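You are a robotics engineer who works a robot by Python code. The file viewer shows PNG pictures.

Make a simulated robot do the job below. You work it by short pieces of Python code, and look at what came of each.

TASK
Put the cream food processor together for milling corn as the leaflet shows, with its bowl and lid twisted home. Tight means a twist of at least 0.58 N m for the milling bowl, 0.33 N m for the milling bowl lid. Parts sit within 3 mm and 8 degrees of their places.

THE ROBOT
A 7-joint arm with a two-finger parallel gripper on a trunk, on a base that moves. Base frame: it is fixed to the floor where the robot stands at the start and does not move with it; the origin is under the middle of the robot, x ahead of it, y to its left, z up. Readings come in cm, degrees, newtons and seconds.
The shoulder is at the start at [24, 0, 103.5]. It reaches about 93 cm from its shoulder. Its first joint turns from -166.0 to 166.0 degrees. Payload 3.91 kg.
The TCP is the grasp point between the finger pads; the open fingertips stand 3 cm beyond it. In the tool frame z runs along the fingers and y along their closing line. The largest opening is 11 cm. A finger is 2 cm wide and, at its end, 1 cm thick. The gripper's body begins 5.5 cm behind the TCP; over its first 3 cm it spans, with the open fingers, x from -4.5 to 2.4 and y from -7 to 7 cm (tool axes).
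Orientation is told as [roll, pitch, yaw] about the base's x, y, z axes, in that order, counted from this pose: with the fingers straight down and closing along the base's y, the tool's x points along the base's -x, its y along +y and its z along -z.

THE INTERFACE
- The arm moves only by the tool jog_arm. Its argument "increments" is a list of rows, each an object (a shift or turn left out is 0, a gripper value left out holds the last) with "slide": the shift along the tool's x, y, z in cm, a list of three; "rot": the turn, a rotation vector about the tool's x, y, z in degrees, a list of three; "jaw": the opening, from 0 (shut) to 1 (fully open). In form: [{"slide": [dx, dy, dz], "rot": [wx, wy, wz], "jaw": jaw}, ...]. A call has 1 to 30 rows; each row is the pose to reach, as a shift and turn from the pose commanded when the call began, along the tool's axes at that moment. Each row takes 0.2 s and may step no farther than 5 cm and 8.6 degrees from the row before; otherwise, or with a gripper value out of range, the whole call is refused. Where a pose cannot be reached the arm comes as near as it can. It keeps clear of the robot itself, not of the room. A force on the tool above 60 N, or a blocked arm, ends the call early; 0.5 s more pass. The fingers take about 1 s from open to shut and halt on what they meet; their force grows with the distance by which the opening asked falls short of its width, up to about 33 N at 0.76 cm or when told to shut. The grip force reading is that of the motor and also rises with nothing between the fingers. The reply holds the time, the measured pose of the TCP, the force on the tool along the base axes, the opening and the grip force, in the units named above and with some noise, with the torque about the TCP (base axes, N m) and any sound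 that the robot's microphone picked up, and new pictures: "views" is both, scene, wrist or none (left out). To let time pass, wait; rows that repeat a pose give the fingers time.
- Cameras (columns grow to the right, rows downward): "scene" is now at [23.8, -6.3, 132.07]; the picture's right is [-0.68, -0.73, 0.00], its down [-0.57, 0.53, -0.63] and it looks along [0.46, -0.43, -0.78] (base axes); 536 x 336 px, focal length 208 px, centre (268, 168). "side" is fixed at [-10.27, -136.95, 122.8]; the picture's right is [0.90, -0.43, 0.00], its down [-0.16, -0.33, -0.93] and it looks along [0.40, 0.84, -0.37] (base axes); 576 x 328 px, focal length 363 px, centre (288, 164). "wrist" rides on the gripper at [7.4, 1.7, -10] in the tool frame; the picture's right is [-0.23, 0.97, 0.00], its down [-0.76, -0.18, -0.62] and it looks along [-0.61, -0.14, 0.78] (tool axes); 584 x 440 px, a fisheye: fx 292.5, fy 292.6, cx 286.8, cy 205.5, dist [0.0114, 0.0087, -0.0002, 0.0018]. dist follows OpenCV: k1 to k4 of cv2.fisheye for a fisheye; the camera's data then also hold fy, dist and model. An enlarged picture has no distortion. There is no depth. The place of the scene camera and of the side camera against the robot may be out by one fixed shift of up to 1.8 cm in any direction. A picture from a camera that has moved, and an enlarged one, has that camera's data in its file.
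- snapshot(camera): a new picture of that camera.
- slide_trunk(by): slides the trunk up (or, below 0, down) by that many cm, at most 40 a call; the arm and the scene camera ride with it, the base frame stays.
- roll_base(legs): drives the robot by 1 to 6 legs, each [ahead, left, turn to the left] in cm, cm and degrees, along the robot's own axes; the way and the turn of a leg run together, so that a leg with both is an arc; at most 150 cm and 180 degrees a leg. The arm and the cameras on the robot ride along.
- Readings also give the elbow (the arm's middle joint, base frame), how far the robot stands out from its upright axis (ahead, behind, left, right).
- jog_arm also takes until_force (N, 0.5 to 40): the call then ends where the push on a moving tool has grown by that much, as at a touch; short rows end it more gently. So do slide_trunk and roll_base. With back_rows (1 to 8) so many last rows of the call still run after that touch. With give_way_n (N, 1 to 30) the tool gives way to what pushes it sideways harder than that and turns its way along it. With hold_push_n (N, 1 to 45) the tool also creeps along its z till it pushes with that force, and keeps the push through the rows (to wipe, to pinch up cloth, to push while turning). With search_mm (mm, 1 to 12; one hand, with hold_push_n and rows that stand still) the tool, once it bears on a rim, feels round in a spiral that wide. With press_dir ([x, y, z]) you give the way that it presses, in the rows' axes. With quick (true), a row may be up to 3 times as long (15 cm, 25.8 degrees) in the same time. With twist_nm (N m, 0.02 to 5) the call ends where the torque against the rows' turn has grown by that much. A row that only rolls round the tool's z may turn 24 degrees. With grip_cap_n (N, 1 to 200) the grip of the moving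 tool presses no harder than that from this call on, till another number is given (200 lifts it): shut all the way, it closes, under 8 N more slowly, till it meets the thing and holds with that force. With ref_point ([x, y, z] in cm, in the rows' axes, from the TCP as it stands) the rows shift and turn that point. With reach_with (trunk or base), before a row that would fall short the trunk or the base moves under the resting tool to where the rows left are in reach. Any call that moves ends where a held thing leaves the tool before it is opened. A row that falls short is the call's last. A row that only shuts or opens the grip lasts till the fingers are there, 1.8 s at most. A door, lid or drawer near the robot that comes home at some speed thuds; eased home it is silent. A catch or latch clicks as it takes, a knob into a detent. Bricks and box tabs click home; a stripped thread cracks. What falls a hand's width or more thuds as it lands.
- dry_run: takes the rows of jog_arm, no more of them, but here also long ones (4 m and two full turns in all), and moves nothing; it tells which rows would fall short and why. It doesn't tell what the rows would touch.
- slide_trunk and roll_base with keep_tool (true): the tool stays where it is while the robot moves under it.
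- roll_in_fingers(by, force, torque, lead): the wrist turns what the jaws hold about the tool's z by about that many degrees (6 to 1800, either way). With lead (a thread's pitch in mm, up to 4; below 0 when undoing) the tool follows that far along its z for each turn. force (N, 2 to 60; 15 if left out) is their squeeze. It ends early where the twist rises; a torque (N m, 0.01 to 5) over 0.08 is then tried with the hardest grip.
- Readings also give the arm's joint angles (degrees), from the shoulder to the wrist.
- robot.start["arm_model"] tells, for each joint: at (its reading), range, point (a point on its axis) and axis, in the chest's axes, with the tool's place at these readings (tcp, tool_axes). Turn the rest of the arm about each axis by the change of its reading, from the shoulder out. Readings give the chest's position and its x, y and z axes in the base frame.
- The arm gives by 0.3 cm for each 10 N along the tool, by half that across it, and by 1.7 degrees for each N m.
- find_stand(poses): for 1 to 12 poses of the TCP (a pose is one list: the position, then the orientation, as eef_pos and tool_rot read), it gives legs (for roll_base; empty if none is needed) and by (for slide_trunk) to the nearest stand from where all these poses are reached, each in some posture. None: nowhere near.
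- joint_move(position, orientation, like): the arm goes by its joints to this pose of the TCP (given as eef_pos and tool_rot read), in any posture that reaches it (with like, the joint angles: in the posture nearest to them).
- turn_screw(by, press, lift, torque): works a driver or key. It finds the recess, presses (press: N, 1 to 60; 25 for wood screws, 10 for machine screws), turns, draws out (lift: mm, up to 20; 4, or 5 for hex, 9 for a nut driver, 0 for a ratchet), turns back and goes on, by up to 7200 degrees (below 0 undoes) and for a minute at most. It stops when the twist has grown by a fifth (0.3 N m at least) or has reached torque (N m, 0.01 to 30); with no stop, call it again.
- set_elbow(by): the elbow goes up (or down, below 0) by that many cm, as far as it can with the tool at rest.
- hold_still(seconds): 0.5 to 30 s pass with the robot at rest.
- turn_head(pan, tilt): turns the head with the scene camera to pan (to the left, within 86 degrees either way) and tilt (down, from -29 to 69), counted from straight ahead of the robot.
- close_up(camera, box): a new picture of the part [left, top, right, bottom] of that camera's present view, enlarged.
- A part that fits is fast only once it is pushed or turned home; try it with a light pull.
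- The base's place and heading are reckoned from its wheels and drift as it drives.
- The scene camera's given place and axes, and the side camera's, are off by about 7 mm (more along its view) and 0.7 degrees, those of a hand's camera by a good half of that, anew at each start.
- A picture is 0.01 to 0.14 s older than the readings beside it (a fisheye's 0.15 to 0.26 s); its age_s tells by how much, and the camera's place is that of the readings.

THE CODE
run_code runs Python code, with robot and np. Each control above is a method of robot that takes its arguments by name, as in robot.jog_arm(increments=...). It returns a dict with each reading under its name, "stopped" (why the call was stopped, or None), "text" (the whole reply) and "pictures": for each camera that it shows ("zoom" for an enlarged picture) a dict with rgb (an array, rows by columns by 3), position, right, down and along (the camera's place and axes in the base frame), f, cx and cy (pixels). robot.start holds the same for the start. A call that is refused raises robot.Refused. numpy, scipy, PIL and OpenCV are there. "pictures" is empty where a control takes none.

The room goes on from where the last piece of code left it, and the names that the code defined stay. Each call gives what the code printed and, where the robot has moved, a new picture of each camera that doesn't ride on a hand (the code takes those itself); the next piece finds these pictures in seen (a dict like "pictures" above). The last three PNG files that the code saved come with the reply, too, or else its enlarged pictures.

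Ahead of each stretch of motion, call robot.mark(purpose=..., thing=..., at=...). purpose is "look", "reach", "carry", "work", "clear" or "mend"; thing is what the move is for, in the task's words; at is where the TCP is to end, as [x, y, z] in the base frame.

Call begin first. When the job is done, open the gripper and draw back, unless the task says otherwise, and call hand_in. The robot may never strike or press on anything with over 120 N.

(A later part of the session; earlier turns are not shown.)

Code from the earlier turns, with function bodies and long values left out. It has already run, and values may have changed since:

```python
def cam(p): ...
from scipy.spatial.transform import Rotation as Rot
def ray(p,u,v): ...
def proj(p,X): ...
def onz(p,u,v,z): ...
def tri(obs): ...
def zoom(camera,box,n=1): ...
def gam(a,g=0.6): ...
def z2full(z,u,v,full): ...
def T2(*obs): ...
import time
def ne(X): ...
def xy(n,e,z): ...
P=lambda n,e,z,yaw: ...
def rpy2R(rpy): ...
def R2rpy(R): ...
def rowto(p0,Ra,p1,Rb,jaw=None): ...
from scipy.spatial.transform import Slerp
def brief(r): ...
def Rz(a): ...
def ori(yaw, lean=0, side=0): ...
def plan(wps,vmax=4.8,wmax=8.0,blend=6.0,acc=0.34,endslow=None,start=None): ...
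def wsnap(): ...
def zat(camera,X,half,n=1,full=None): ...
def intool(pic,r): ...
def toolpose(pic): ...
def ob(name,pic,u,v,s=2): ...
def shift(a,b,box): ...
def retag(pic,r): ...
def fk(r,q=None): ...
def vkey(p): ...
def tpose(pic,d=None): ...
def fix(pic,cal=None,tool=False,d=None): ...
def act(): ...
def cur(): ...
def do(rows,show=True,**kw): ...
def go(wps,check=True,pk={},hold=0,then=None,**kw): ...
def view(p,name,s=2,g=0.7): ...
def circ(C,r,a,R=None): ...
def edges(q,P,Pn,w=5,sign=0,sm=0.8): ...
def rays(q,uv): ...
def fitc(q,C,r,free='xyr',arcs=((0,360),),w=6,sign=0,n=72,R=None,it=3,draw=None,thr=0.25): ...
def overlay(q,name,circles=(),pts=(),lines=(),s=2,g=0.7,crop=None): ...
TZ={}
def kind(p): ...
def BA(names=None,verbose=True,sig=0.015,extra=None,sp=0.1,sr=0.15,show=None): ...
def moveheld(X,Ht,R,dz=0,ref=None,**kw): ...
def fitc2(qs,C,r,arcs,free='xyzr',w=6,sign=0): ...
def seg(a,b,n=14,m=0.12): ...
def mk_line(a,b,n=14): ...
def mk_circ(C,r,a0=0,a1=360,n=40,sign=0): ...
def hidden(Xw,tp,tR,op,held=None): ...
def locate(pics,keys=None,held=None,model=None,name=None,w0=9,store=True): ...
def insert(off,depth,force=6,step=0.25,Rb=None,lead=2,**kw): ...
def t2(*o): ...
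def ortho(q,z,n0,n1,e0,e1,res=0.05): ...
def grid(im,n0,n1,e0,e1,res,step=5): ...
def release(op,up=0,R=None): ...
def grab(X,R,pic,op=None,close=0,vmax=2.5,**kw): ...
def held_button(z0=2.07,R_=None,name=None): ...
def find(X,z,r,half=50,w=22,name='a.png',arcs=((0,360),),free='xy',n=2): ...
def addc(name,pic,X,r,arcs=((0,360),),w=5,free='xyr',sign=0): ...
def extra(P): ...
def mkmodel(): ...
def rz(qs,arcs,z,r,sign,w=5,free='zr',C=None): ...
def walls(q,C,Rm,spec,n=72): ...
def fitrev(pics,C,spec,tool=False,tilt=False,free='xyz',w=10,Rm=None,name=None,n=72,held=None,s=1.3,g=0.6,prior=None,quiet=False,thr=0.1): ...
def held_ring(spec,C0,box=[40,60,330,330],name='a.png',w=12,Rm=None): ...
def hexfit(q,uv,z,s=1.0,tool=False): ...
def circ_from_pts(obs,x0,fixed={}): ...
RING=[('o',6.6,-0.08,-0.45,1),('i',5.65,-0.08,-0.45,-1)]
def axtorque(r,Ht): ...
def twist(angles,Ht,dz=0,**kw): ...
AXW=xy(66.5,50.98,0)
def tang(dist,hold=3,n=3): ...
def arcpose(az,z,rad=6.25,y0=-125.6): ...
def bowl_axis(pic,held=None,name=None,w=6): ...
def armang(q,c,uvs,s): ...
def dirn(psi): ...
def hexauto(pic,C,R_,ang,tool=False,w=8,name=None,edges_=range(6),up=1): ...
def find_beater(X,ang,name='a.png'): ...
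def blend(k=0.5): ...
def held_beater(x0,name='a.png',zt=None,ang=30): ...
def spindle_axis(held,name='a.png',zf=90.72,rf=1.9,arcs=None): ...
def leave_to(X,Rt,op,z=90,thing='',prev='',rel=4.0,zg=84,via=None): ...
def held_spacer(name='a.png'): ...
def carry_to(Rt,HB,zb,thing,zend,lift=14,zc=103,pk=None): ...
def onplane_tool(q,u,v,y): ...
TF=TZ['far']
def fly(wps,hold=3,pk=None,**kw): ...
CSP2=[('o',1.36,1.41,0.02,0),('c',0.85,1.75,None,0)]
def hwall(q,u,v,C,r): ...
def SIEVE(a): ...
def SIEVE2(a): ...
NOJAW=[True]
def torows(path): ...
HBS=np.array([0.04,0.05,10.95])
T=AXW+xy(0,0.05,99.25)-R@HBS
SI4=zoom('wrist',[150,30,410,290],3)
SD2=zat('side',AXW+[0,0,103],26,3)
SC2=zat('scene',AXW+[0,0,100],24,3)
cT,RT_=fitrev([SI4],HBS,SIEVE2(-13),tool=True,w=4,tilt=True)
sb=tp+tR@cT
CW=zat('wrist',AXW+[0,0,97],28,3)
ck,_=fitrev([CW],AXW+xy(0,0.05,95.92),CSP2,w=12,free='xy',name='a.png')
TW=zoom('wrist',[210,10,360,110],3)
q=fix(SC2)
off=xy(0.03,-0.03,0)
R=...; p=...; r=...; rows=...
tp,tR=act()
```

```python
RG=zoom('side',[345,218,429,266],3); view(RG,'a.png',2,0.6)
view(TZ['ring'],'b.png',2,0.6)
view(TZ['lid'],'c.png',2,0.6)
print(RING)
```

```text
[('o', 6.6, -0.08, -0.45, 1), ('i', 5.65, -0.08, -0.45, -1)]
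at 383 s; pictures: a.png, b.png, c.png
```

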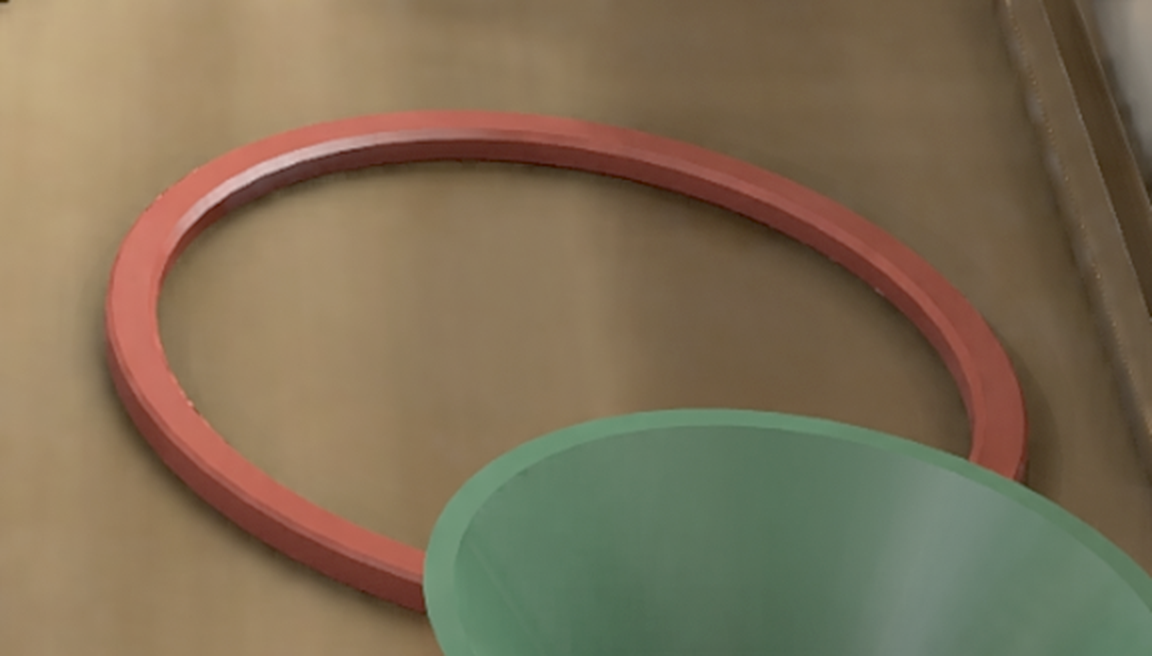

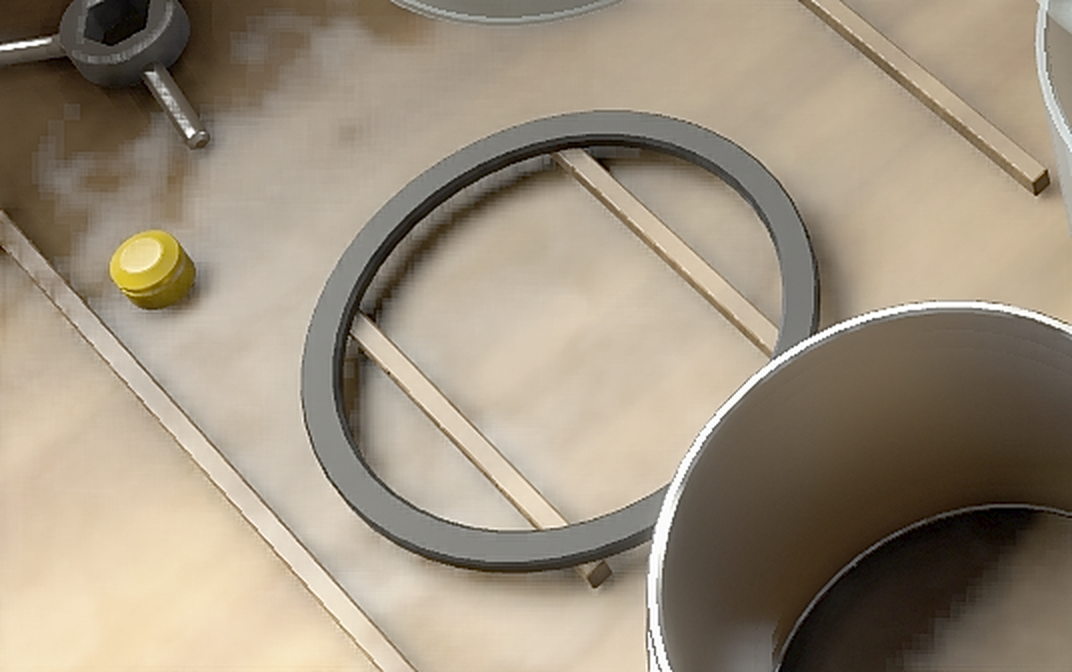

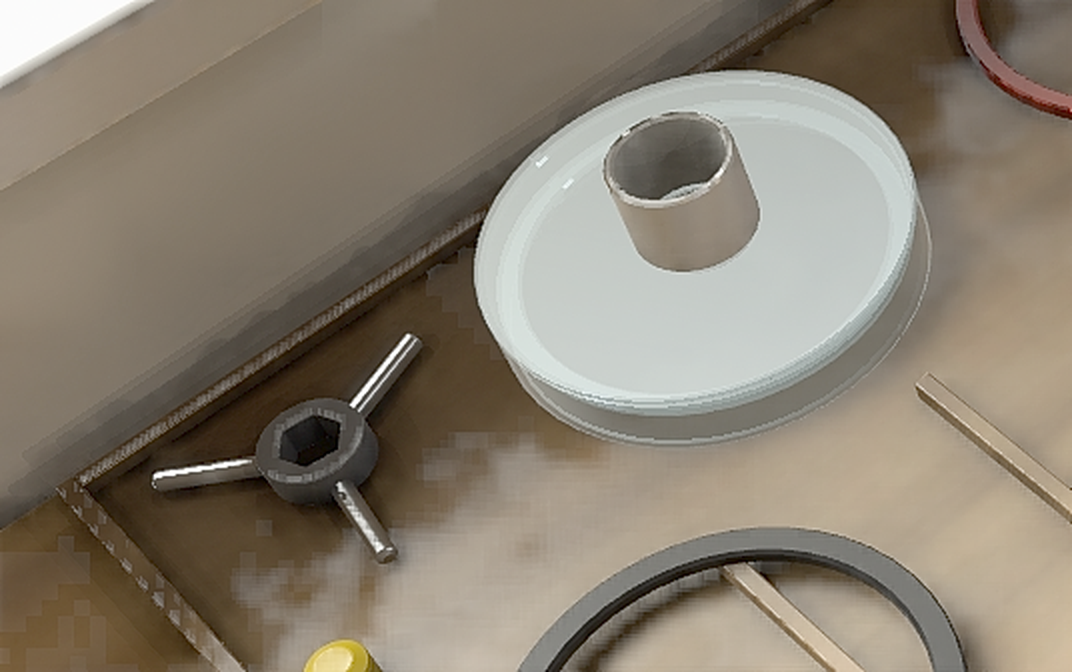

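```python
ro_=circ_from_pts([(RG,2,[(106,310),(200,172),(300,128),(450,110),(620,126),(800,186),(950,286),(1026,420)]),(TF,2,[(92,470),(150,385),(230,345),(300,334),(400,358),(460,410)])],[*xy(80.5,-53.6,81.35),6.4])
rb_=circ_from_pts([(RG,2,[(130,405),(200,495),(300,563),(400,605)]),(TF,2,[(130,565),(200,600),(280,611),(380,585),(450,535)])],[*ro_[:2],80.9,6.4],{'z':80.9})
ri_=circ_from_pts([(RG,2,[(166,280),(230,213),(340,172),(480,162),(640,182),(800,240),(930,340)]),(TF,2,[(130,430),(200,378),(300,357),(380,375),(435,415)])],[*ro_[:2],80.9,5.8],{'z':80.9})
q=fix(RG); print([round(hwall(q,300/2,v/2,ro_,ro_[3]),2) for v in (521,533,563)])
```

```text
[ 80.699 -53.823  81.329] 6.399 rms 0.064
[ 80.672 -53.903  80.9  ] 6.466 rms 0.06
[ 80.763 -53.827  80.9  ] 5.697 rms 0.051
[np.float64(81.42), np.float64(81.23), np.float64(80.76)]
at 383 s; pictures: none, as the robot has not moved
```

```python
NOJAW[0]=False
RGc=xy(80.72,-53.83,81.38); Rr_=ori(55); G=RGc+dirn(180)*6.08; G[2]=83.93
p,R=cur()
robot.mark(purpose='clear',thing='sieve drum',at=[p[0],p[1],106]); release(7.6)
blend(); p,R=cur()
robot.mark(purpose='reach',thing='red ring',at=list(G))
Rm=Slerp([0,1],Rot.from_matrix(np.array([R,Rr_])))([0.15,0.55]).as_matrix()
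r=fly([(np.array([p[0],p[1],107.0]),R,7.6),(xy(64.5,32,105.5),Rm[0],6),(xy(64,-7,101),Rm[1],2.6),(G+xy(-1,4,11),Rr_,2.6),(G+[0,0,4.5],Rr_,2.6)])
RW=zoom('wrist',[110,40,340,270],3); 
RSP=[('o',6.45,-0.1,-0.45,0),('i',5.73,-0.12,-0.45,0)]
c,_=fitrev([RW],RGc,RSP,w=10,name='a.png',s=1.8)
view(zat('side',AXW+[0,0,95],26,3),'b.png',1.6,0.8)
view(zat('scene',AXW+[0,0,95],24,3),'c.png',1.8,0.8)
```

```text
blend [ 0.14 -0.19  0.01]
t=392.0 ne=[ 74.729 -53.967  88.55 ] rot=[-0.3, 0.0, 55.2] F=[0.4, -0.2, -0.2] M=[0.02, -0.01, -0.01] open=2.54 grip=0.0 q=[15.0, 92.9, 98.4, 64.2, 83.9, 83.7, 11.4] elb=[ 64. -19. 113.] chz=111.25 stop=None ['mean force: [0.1, -0.48, -0.27]', "joints allow a turn about the tool's z of: [160.0, -180.0]"]
fitrev [ 80.612 -53.97   81.435] tilt [0. 0.] sd [0.004 0.003 0.007] med 0.27 inl 103 120
at 392 s; pictures: scene, side, a.png, b.png, c.png
```

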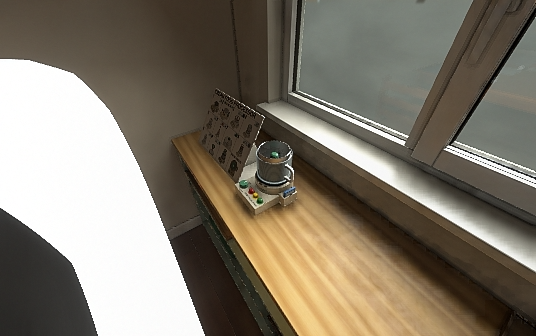

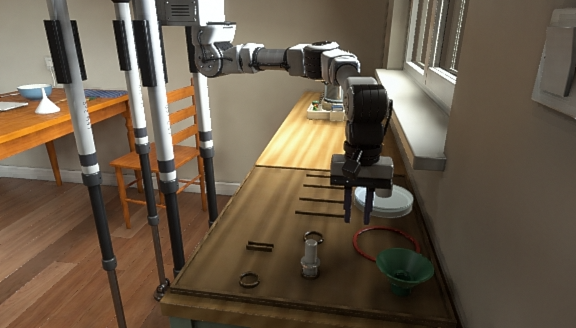

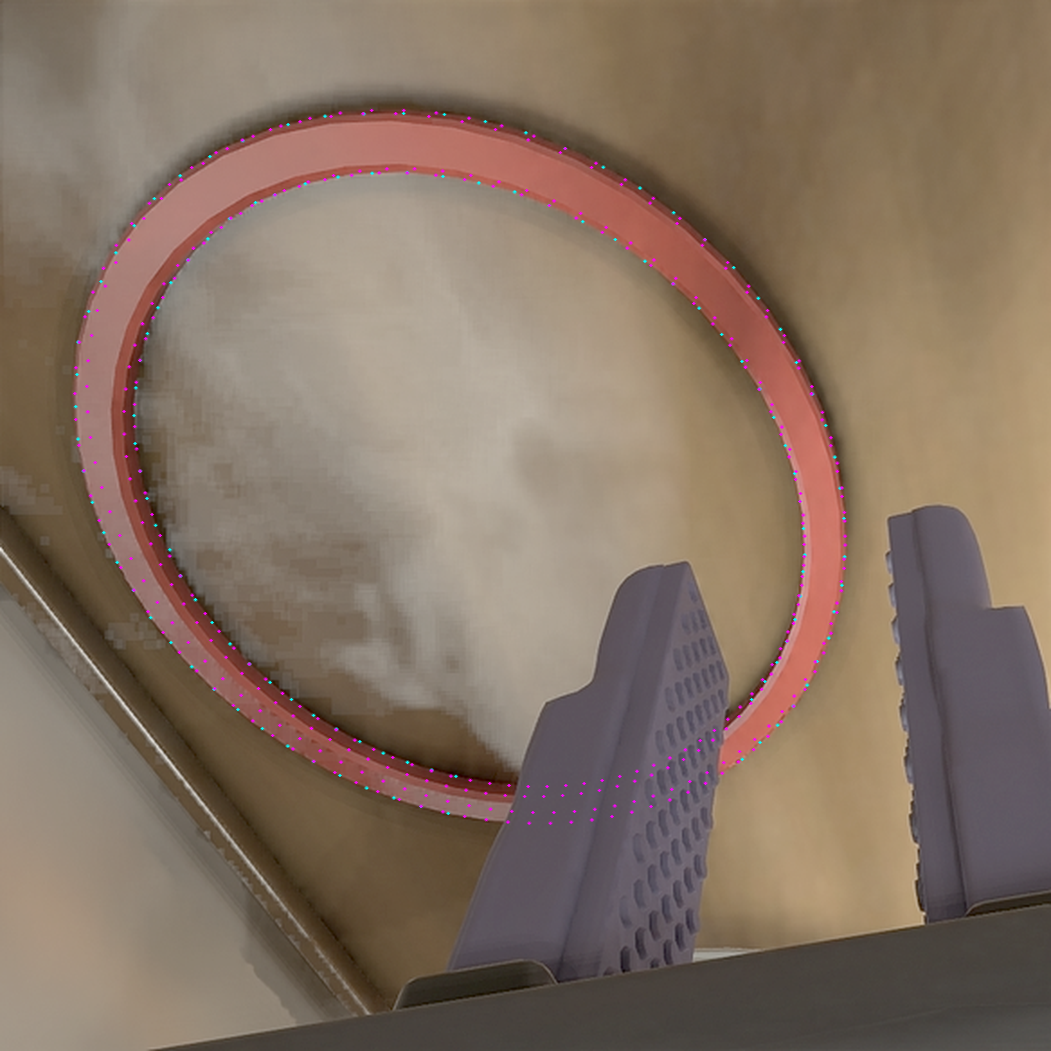

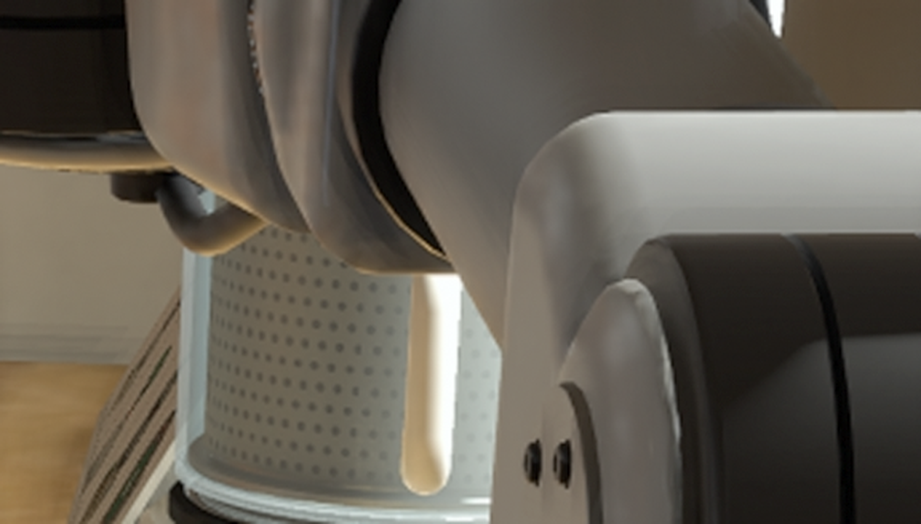

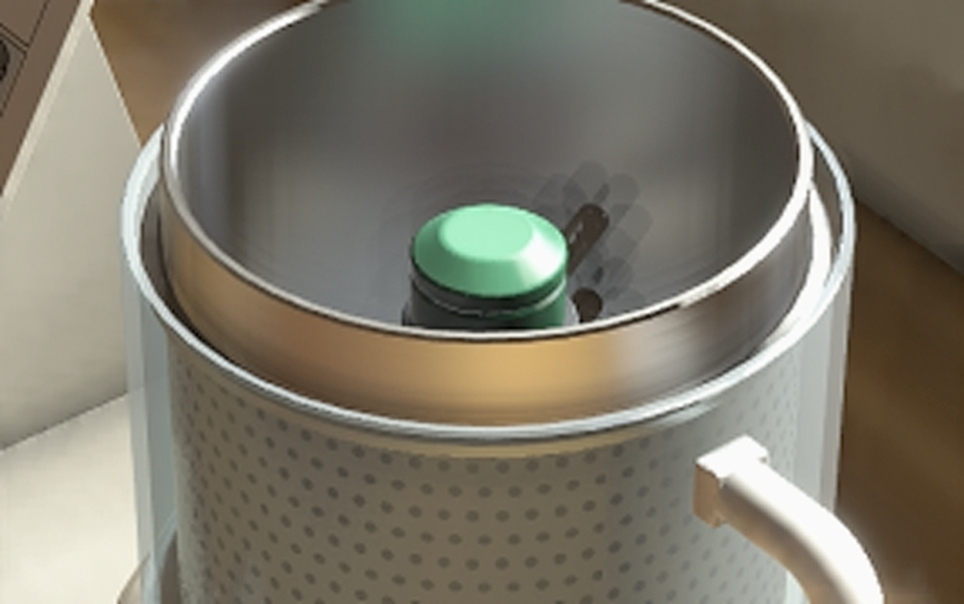

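```python
blend()
G=c+dirn(180)*6.05; G[2]=83.95
r=grab(G,Rr_,RW,op=2.2,vmax=2.0)
RH0=zoom('wrist',[70,40,330,300],3)
tp,tR=tpose(RH0)
hr,hrR=fitrev([RH0],tR.T@(c-tp),RSP,tool=True,w=10,tilt=True,name='a.png',s=1.8)
view(zat('side',G-[0,0,2.5],10,3),'b.png',1.6,0.6)
```

```text
blend [ 0.26 -0.03 -0.08]
t=394.1 ne=[ 74.642 -54.052  84.11 ] rot=[0.0, 0.4, 55.2] F=[0.3, 0.5, -0.3] M=[-0.02, 0.01, -0.02] open=0.69 grip=33.2 q=[15.7, 89.3, 100.3, 62.7, 85.7, 80.2, 11.9] elb=[ 64. -20. 110.] chz=111.25 stop=None ["joints allow a turn about the tool's z of: [160.0, -180.0]"]
fitrev [-0.007 -6.049  2.668] tilt [ 0.546 -0.29 ] sd [0.004 0.017 0.03  0.185 0.113] med 0.46 inl 80 91
at 394 s; pictures: scene, side, a.png, b.png
```

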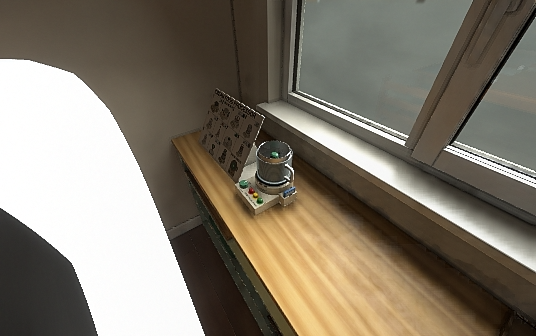

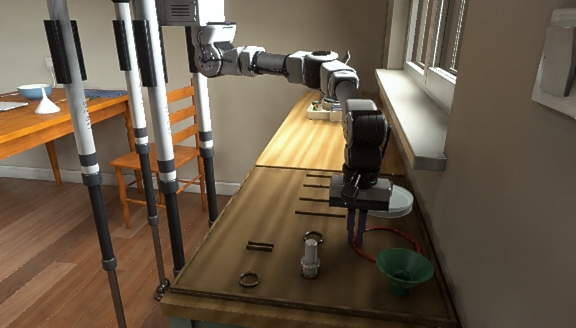

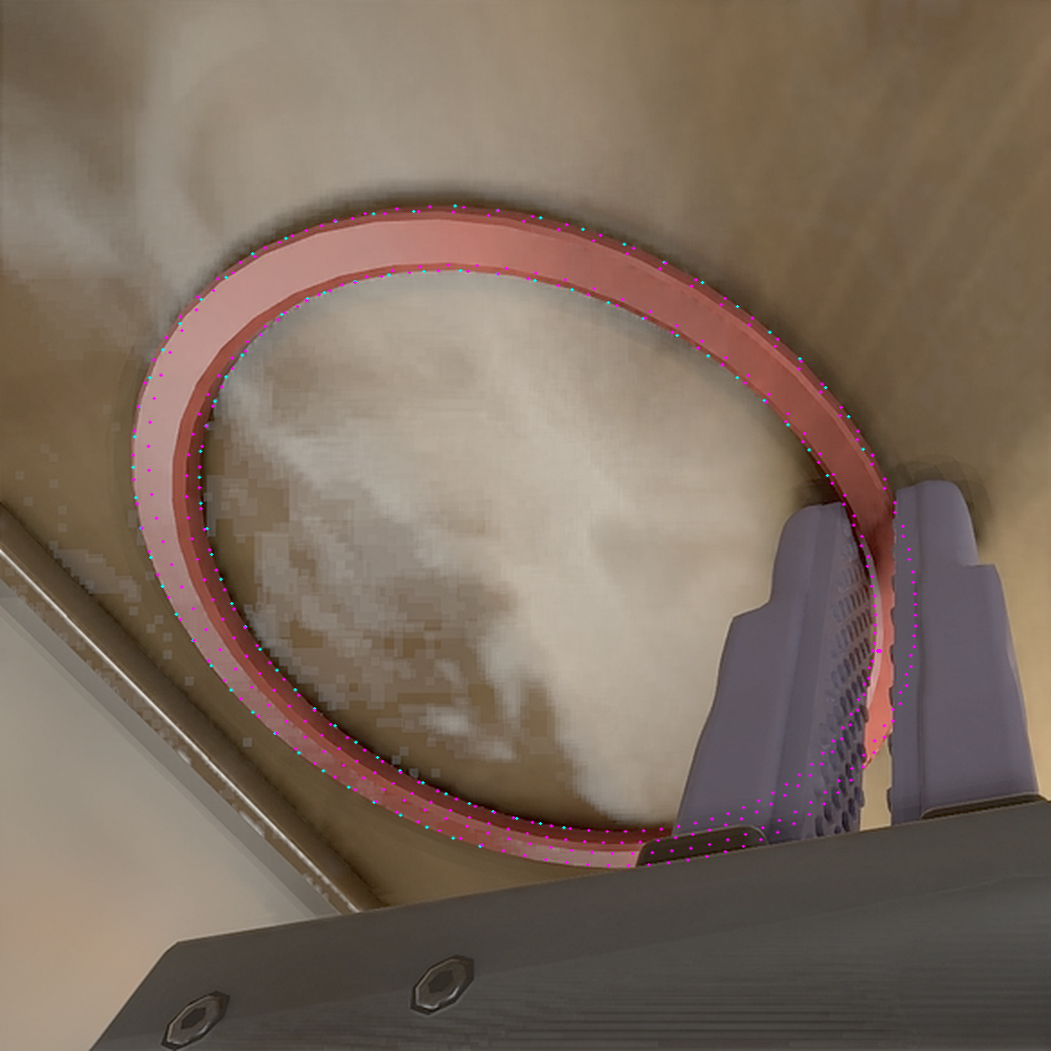

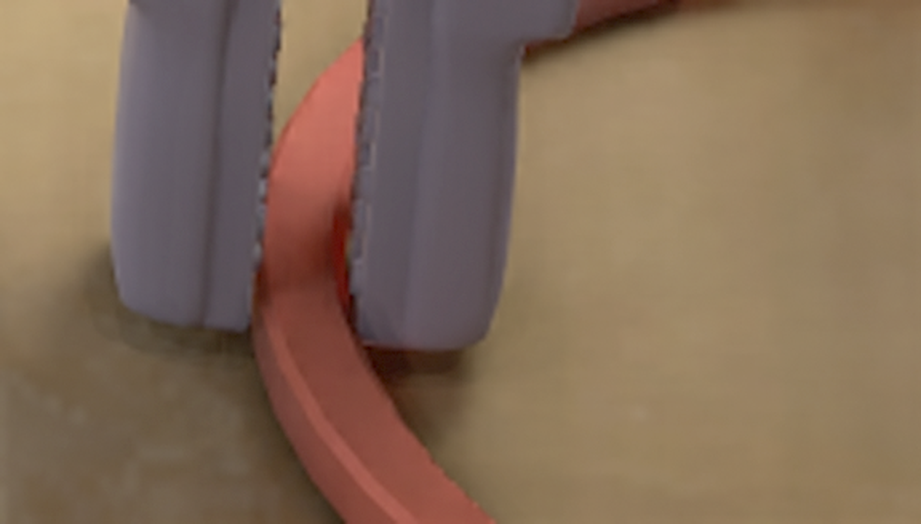

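```python
robot.mark(purpose='carry',thing='red ring',at=list(AXW+xy(-6.05,0,102.7)))
blend(); p,R=cur()
r=go([(p+xy(-0.5,0,4),Rr_,None)],pk=dict(vmax=1.6,acc=0.3)); time.sleep(0.4)
RH1=zoom('wrist',[70,40,330,300],3)
hr,hrR=fitrev([RH1],hr,RSP,tool=True,w=10,tilt=True,name='a.png',s=1.6,Rm=hrR)
RG=zoom('side',[340,200,430,256],3); tp,tR=act()
cw,Rw=fitrev([RG],tp+tR@hr,RSP,w=8,tilt=True,name='b.png',s=1.8); print(ne(Rw[:,2]),ne(tR@hrR[:,2]))
```

```text
blend [-0.04  0.34 -0.16]
t=395.5 ne=[ 74.24  -54.053  88.02 ] rot=[0.0, 0.0, 55.2] F=[0.3, -0.4, 0.5] M=[0.05, 0.05, -0.02] open=0.69 grip=32.4 q=[15.1, 92.6, 98.6, 64.8, 84.0, 83.3, 10.6] elb=[ 64. -20. 112.] chz=111.25 stop=None ["joints allow a turn about the tool's z of: [160.0, -180.0]"]
fitrev [ 0.047 -6.027  2.624] tilt [-0.375  0.173] sd [0.004 0.015 0.026 0.156 0.1  ] med 0.28 inl 74 91
fitrev [ 80.271 -54.346  85.588] tilt [ 0.579 -0.509] sd [0.032 0.032 0.028 0.063 0.067] med 0.59 inl 88 140
[-0.001 -0.013  1.   ] [-0.004 -0.002  1.   ]
at 396 s; pictures: scene, side, a.png, b.png
```

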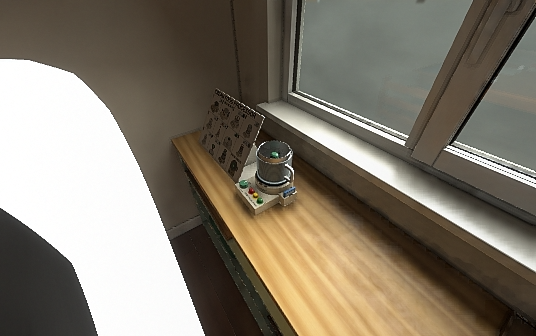

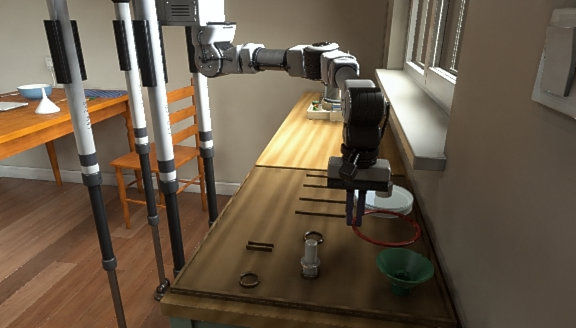

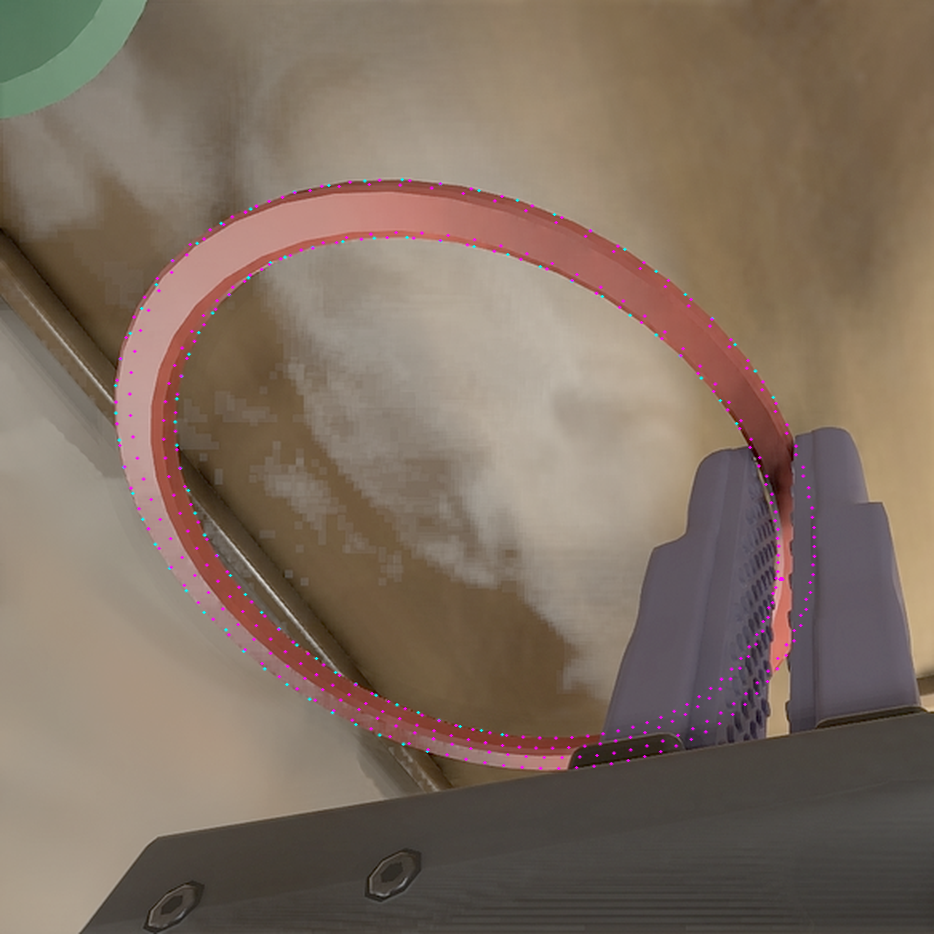

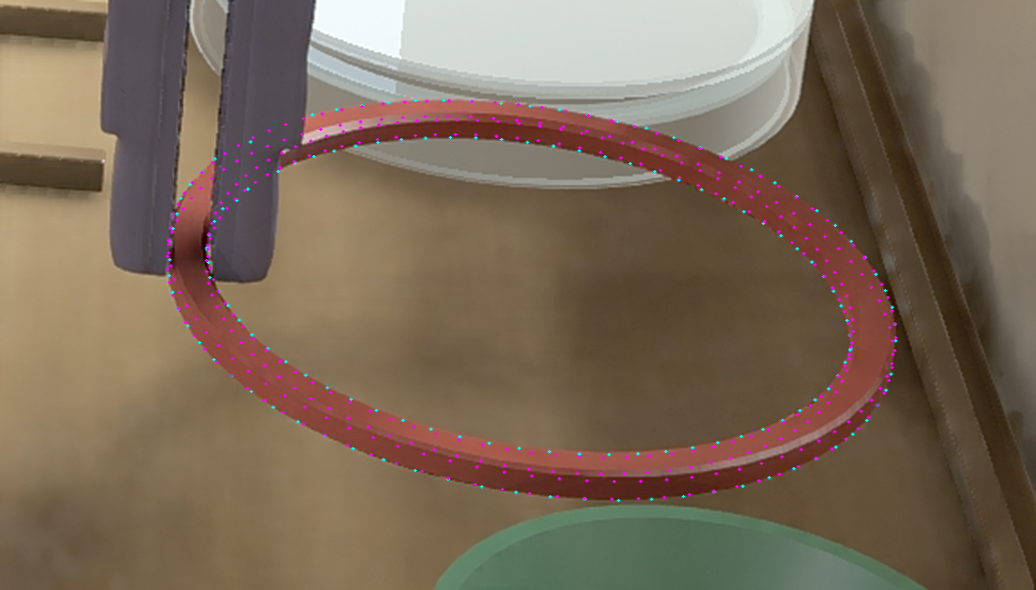

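```python
HBR=np.array([0.04,-6.03,3.13]); Rt=ori(55,0,2.5)
blend(); p,R=cur(); T=AXW+xy(0.05,0.08,100.55)-Rt@HBR; print(ne(T))
r=fly([(xy(69,-48,95),R,None),(xy(62.5,-7,103),R,None),(T+xy(0,-12,2.2),Rt,None),(T+[0,0,1.8],Rt,None),(T,Rt,None)],pk=dict(vmax=4.7,blend=5,acc=0.34,endslow=0.25))
RH2=zoom('wrist',[70,40,330,300],3)
hr2,hrR2=fitrev([RH2],hr,RSP,tool=True,w=5,tilt=True,name='a.png',s=1.9,Rm=hrR)
SD3=zat('side',AXW+[0,0,99],14,3); view(SD3,'b.png',2,0.8)
SC3=zat('scene',AXW+[0,0,99],24,3); view(SC3,'c.png',2,0.8)
```

```text
blend [ 0.06 -0.01 -0.17]
[ 60.662  51.1   103.94 ]
t=401.6 ne=[ 61.021  51.126 104.2  ] rot=[2.5, -0.2, 54.9] F=[0.0, 0.8, -0.4] M=[-0.01, 0.01, 0.03] open=0.69 grip=32.9 q=[-88.8, 101.1, 87.1, 54.2, 84.1, 100.7, 124.3] elb=[ 34.  29. 118.] chz=111.51 stop=None ['mean force: [-0.12, 0.12, -0.34]', "joints allow a turn about the tool's z of: [40.0, -300.0]"]
fitrev [ 0.058 -5.994  2.559] tilt [-0.277  0.016] sd [0.004 0.02  0.035 0.2   0.137] med 0.51 inl 76 91
at 402 s; pictures: scene, side, a.png, b.png, c.png
```

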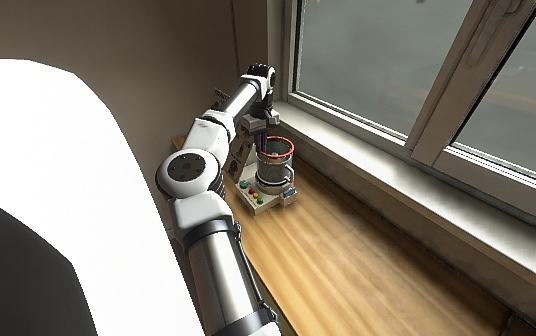

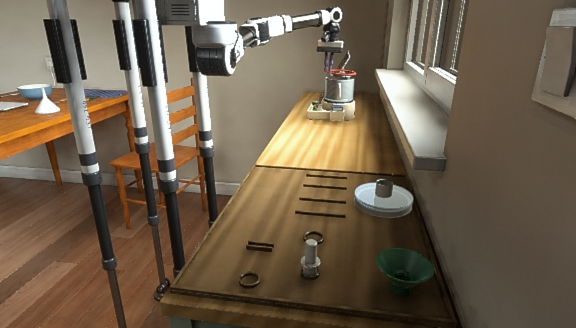

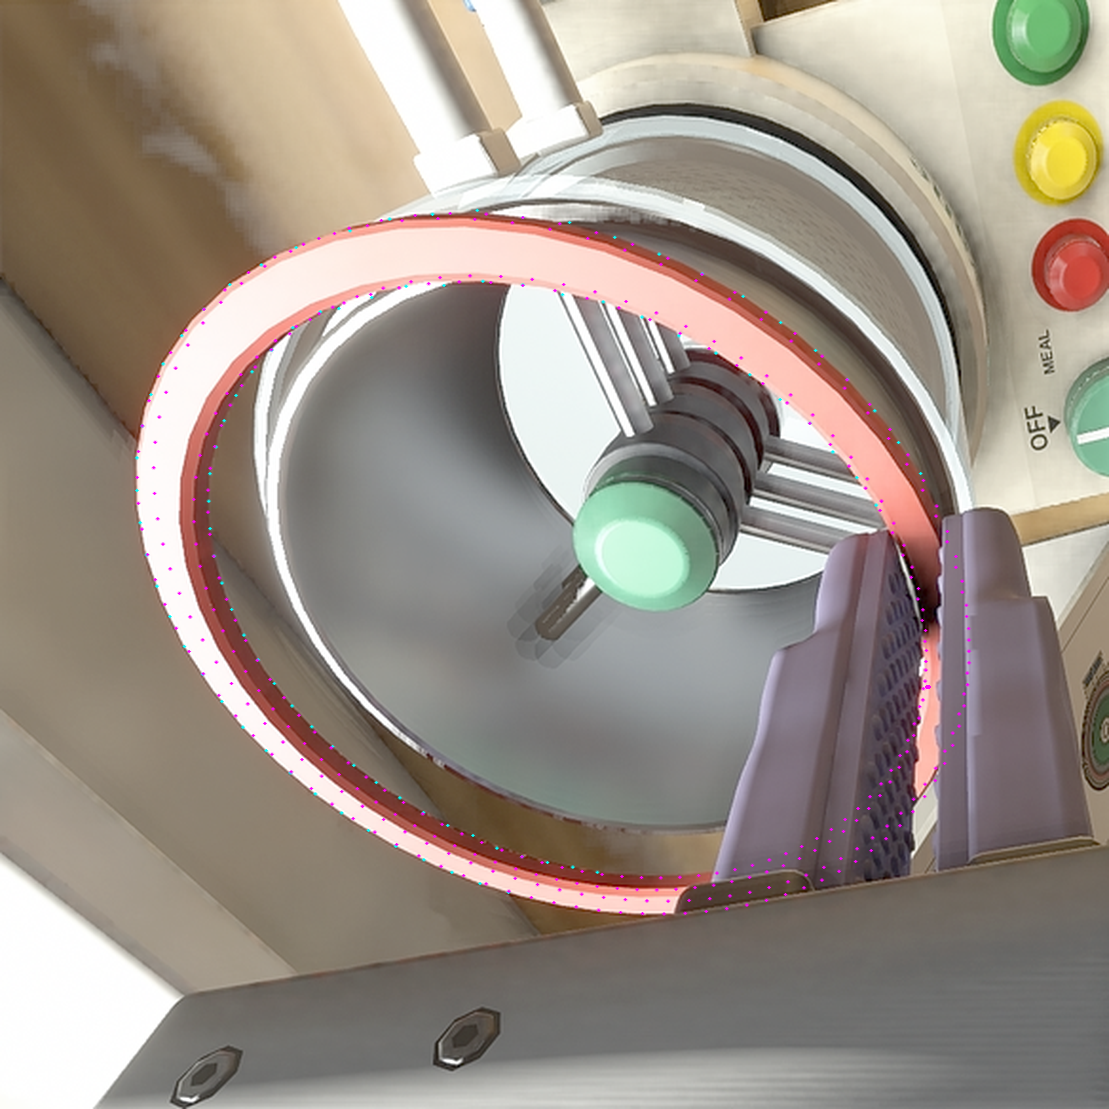

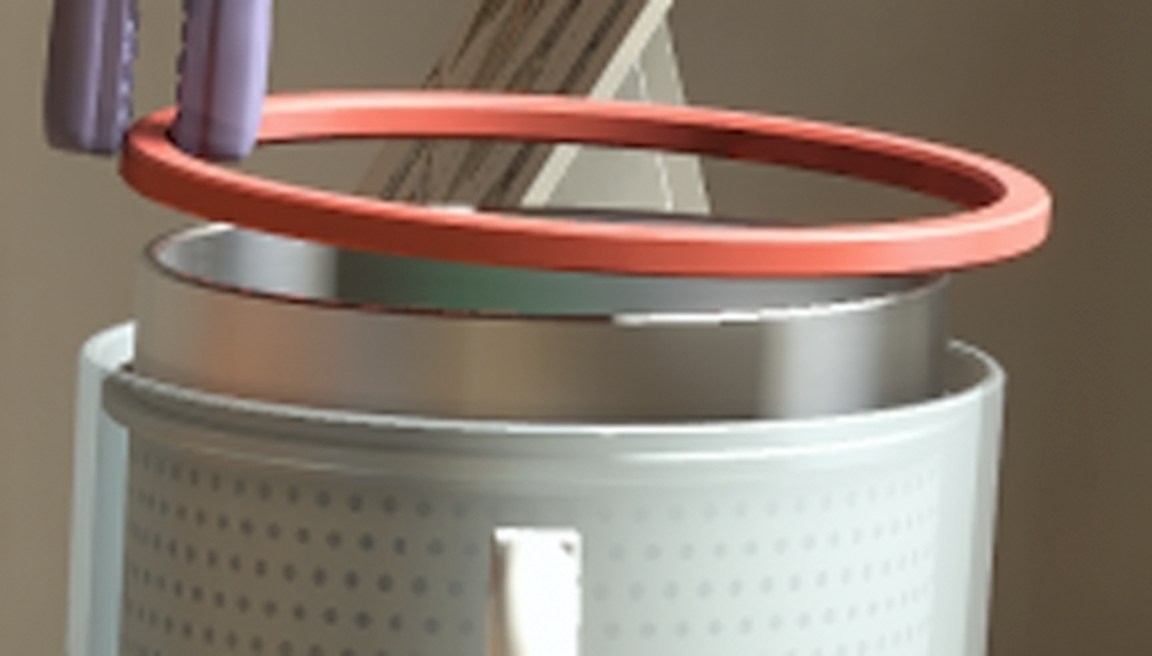

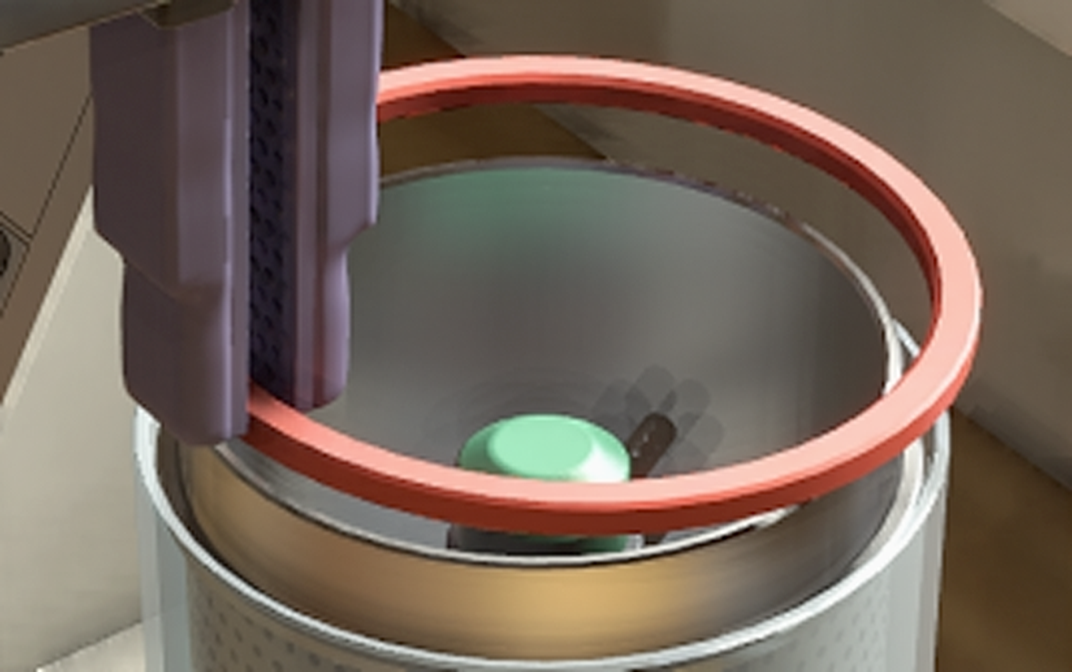

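```python
tp,tR=tpose(RH2); o=fix(RH2)['position']; a=np.degrees(np.arctan2(*(o-AXW)[1::-1]))
ringb=tp+tR@((hr+hr2)/2+[0,0,0.5]); print('ring bottom centre',ne(ringb))
def COL(a): return [('c',5.62,10.2,None,0,((a+180-85,a+180+40),)),('c',5.42,0.04,None,0,((a+180-70,a+180-30),(a+180+10,a+180+45)))]
cs,_=fitrev([RH2],AXW+xy(0,0.1,89.45),COL(a),w=8,name='a.png',s=1.9,g=0.9)
CW=zat('wrist',AXW+[0,0,97],28,3)
ck,_=fitrev([CW],AXW+xy(0,0.05,95.92),CSP2,w=12,free='xy')
for pic,nm in ((SD3,'b.png'),(SC3,'c.png')):
    q=fix(pic); o=q['position']; a=np.degrees(np.arctan2(*(o-AXW)[1::-1]))
    Rw=tR@hrR2
    cw,_=fitrev([pic],ringb+[0,0,0.5],[('o',6.45,-0.07,-0.45,0,((a-80,a+180+40),))],w=14,Rm=np.eye(3)@Rot.from_rotvec(np.cross([0,0,1],Rw[:,2])).as_matrix(),name=nm,s=1.9,g=0.9)
    print('  dir',ne((ringb-o)/np.linalg.norm(ringb-o)))
```

```text
ring bottom centre [ 66.88   51.26  100.746]
fitrev [66.396 51.097 89.631] tilt [0. 0.] sd [0.034 0.01  0.034] med 0.49 inl 28 38
fitrev [66.505 51.06  95.92 ] tilt [0. 0.] sd [0.002 0.002] med 1.47 inl 35 89
fitrev [66.792 71.468 98.644] tilt [0. 0.] sd [0.245 0.356 0.057] med 0.72 inl 41 60
  dir [-0.03   0.991 -0.127]
fitrev [ 67.632  52.028 100.59 ] tilt [0. 0.] sd [0.049 0.014 0.033] med 0.45 inl 45 60
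  dir [ 0.507  0.666 -0.548]
at 402 s; pictures: a.png, b.png, c.png
```

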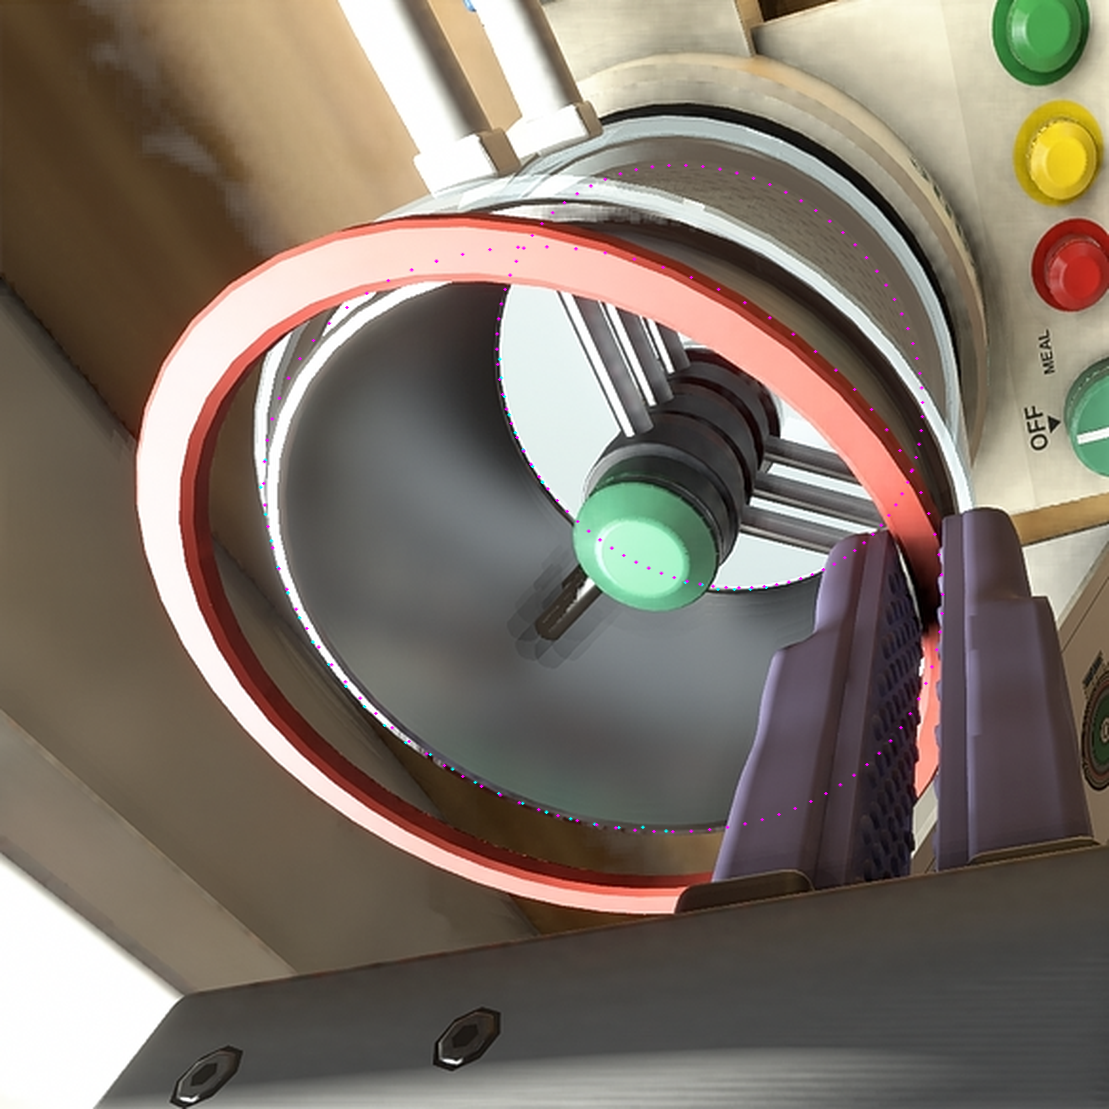

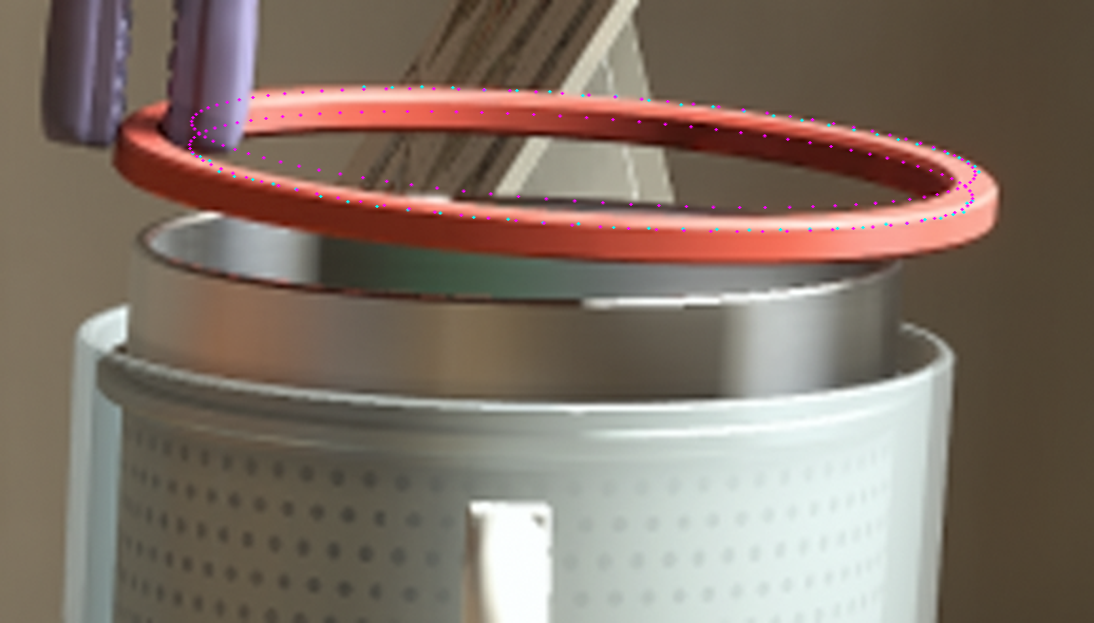

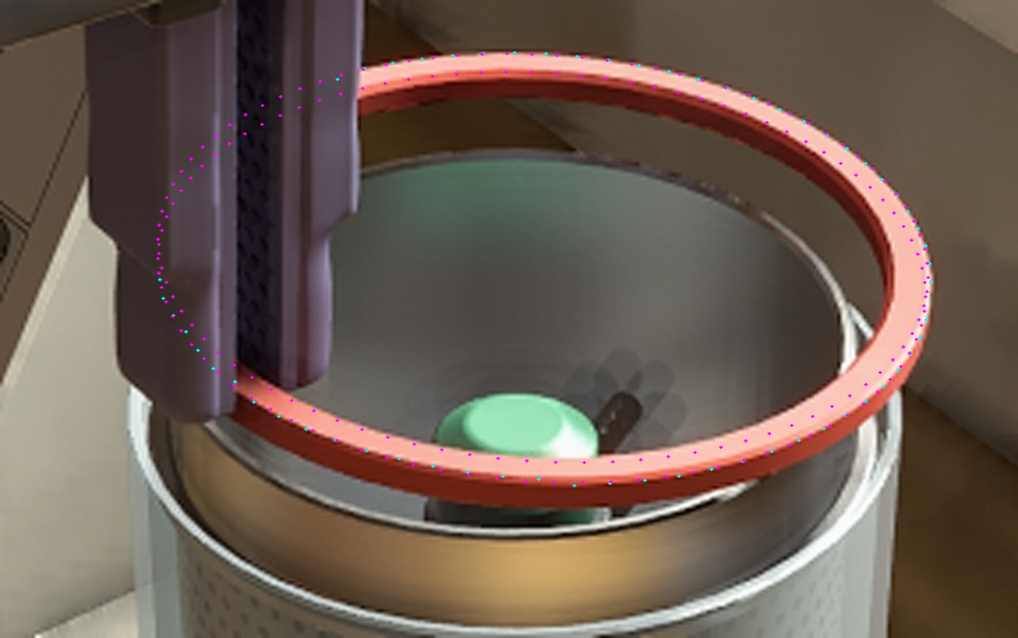

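```python
p,R=cur()
r=go([(p+xy(-0.46,-0.17,-0.45),None,None)],pk=dict(vmax=0.35,acc=0.5),hold=2); time.sleep(0.2)
RH3=zoom('wrist',[70,40,330,300],3)
hr3,hrR3=fitrev([RH3],hr,RSP,tool=True,w=5,tilt=True,Rm=hrR)
tp,tR=tpose(RH3); o=fix(RH3)['position']; a=np.degrees(np.arctan2(*(o-AXW)[1::-1]))
print('ring bottom centre',ne(tp+tR@((hr+hr2+hr3)/3+[0,0,0.5])))
cs,_=fitrev([RH3],AXW+xy(-0.05,0.1,89.55),COL(a),w=6,name='a.png',s=1.9,g=0.9)
SD3=zat('side',AXW+[0,0,99],14,3); view(SD3,'b.png',2,0.8)
```

```text
t=402.7 ne=[ 60.54   51.046 103.59 ] rot=[2.5, -0.2, 54.9] F=[-1.0, -0.2, -0.9] M=[0.01, 0.02, -0.01] open=0.69 grip=33.0 q=[-89.9, 100.8, 87.1, 55.8, 84.2, 100.4, 123.8] elb=[ 34.  29. 118.] chz=111.51 stop=None ['mean force: [-0.23, 0.41, -0.17]', "joints allow a turn about the tool's z of: [40.0, -300.0]"]
fitrev [ 0.059 -5.963  2.516] tilt [-0.563  0.262] sd [0.004 0.022 0.042 0.244 0.137] med 0.56 inl 63 91
ring bottom centre [ 66.357  51.01  100.266]
fitrev [66.234 50.948 89.637] tilt [0. 0.] sd [0.034 0.011 0.033] med 0.61 inl 29 39
at 403 s; pictures: scene, side, a.png, b.png
```

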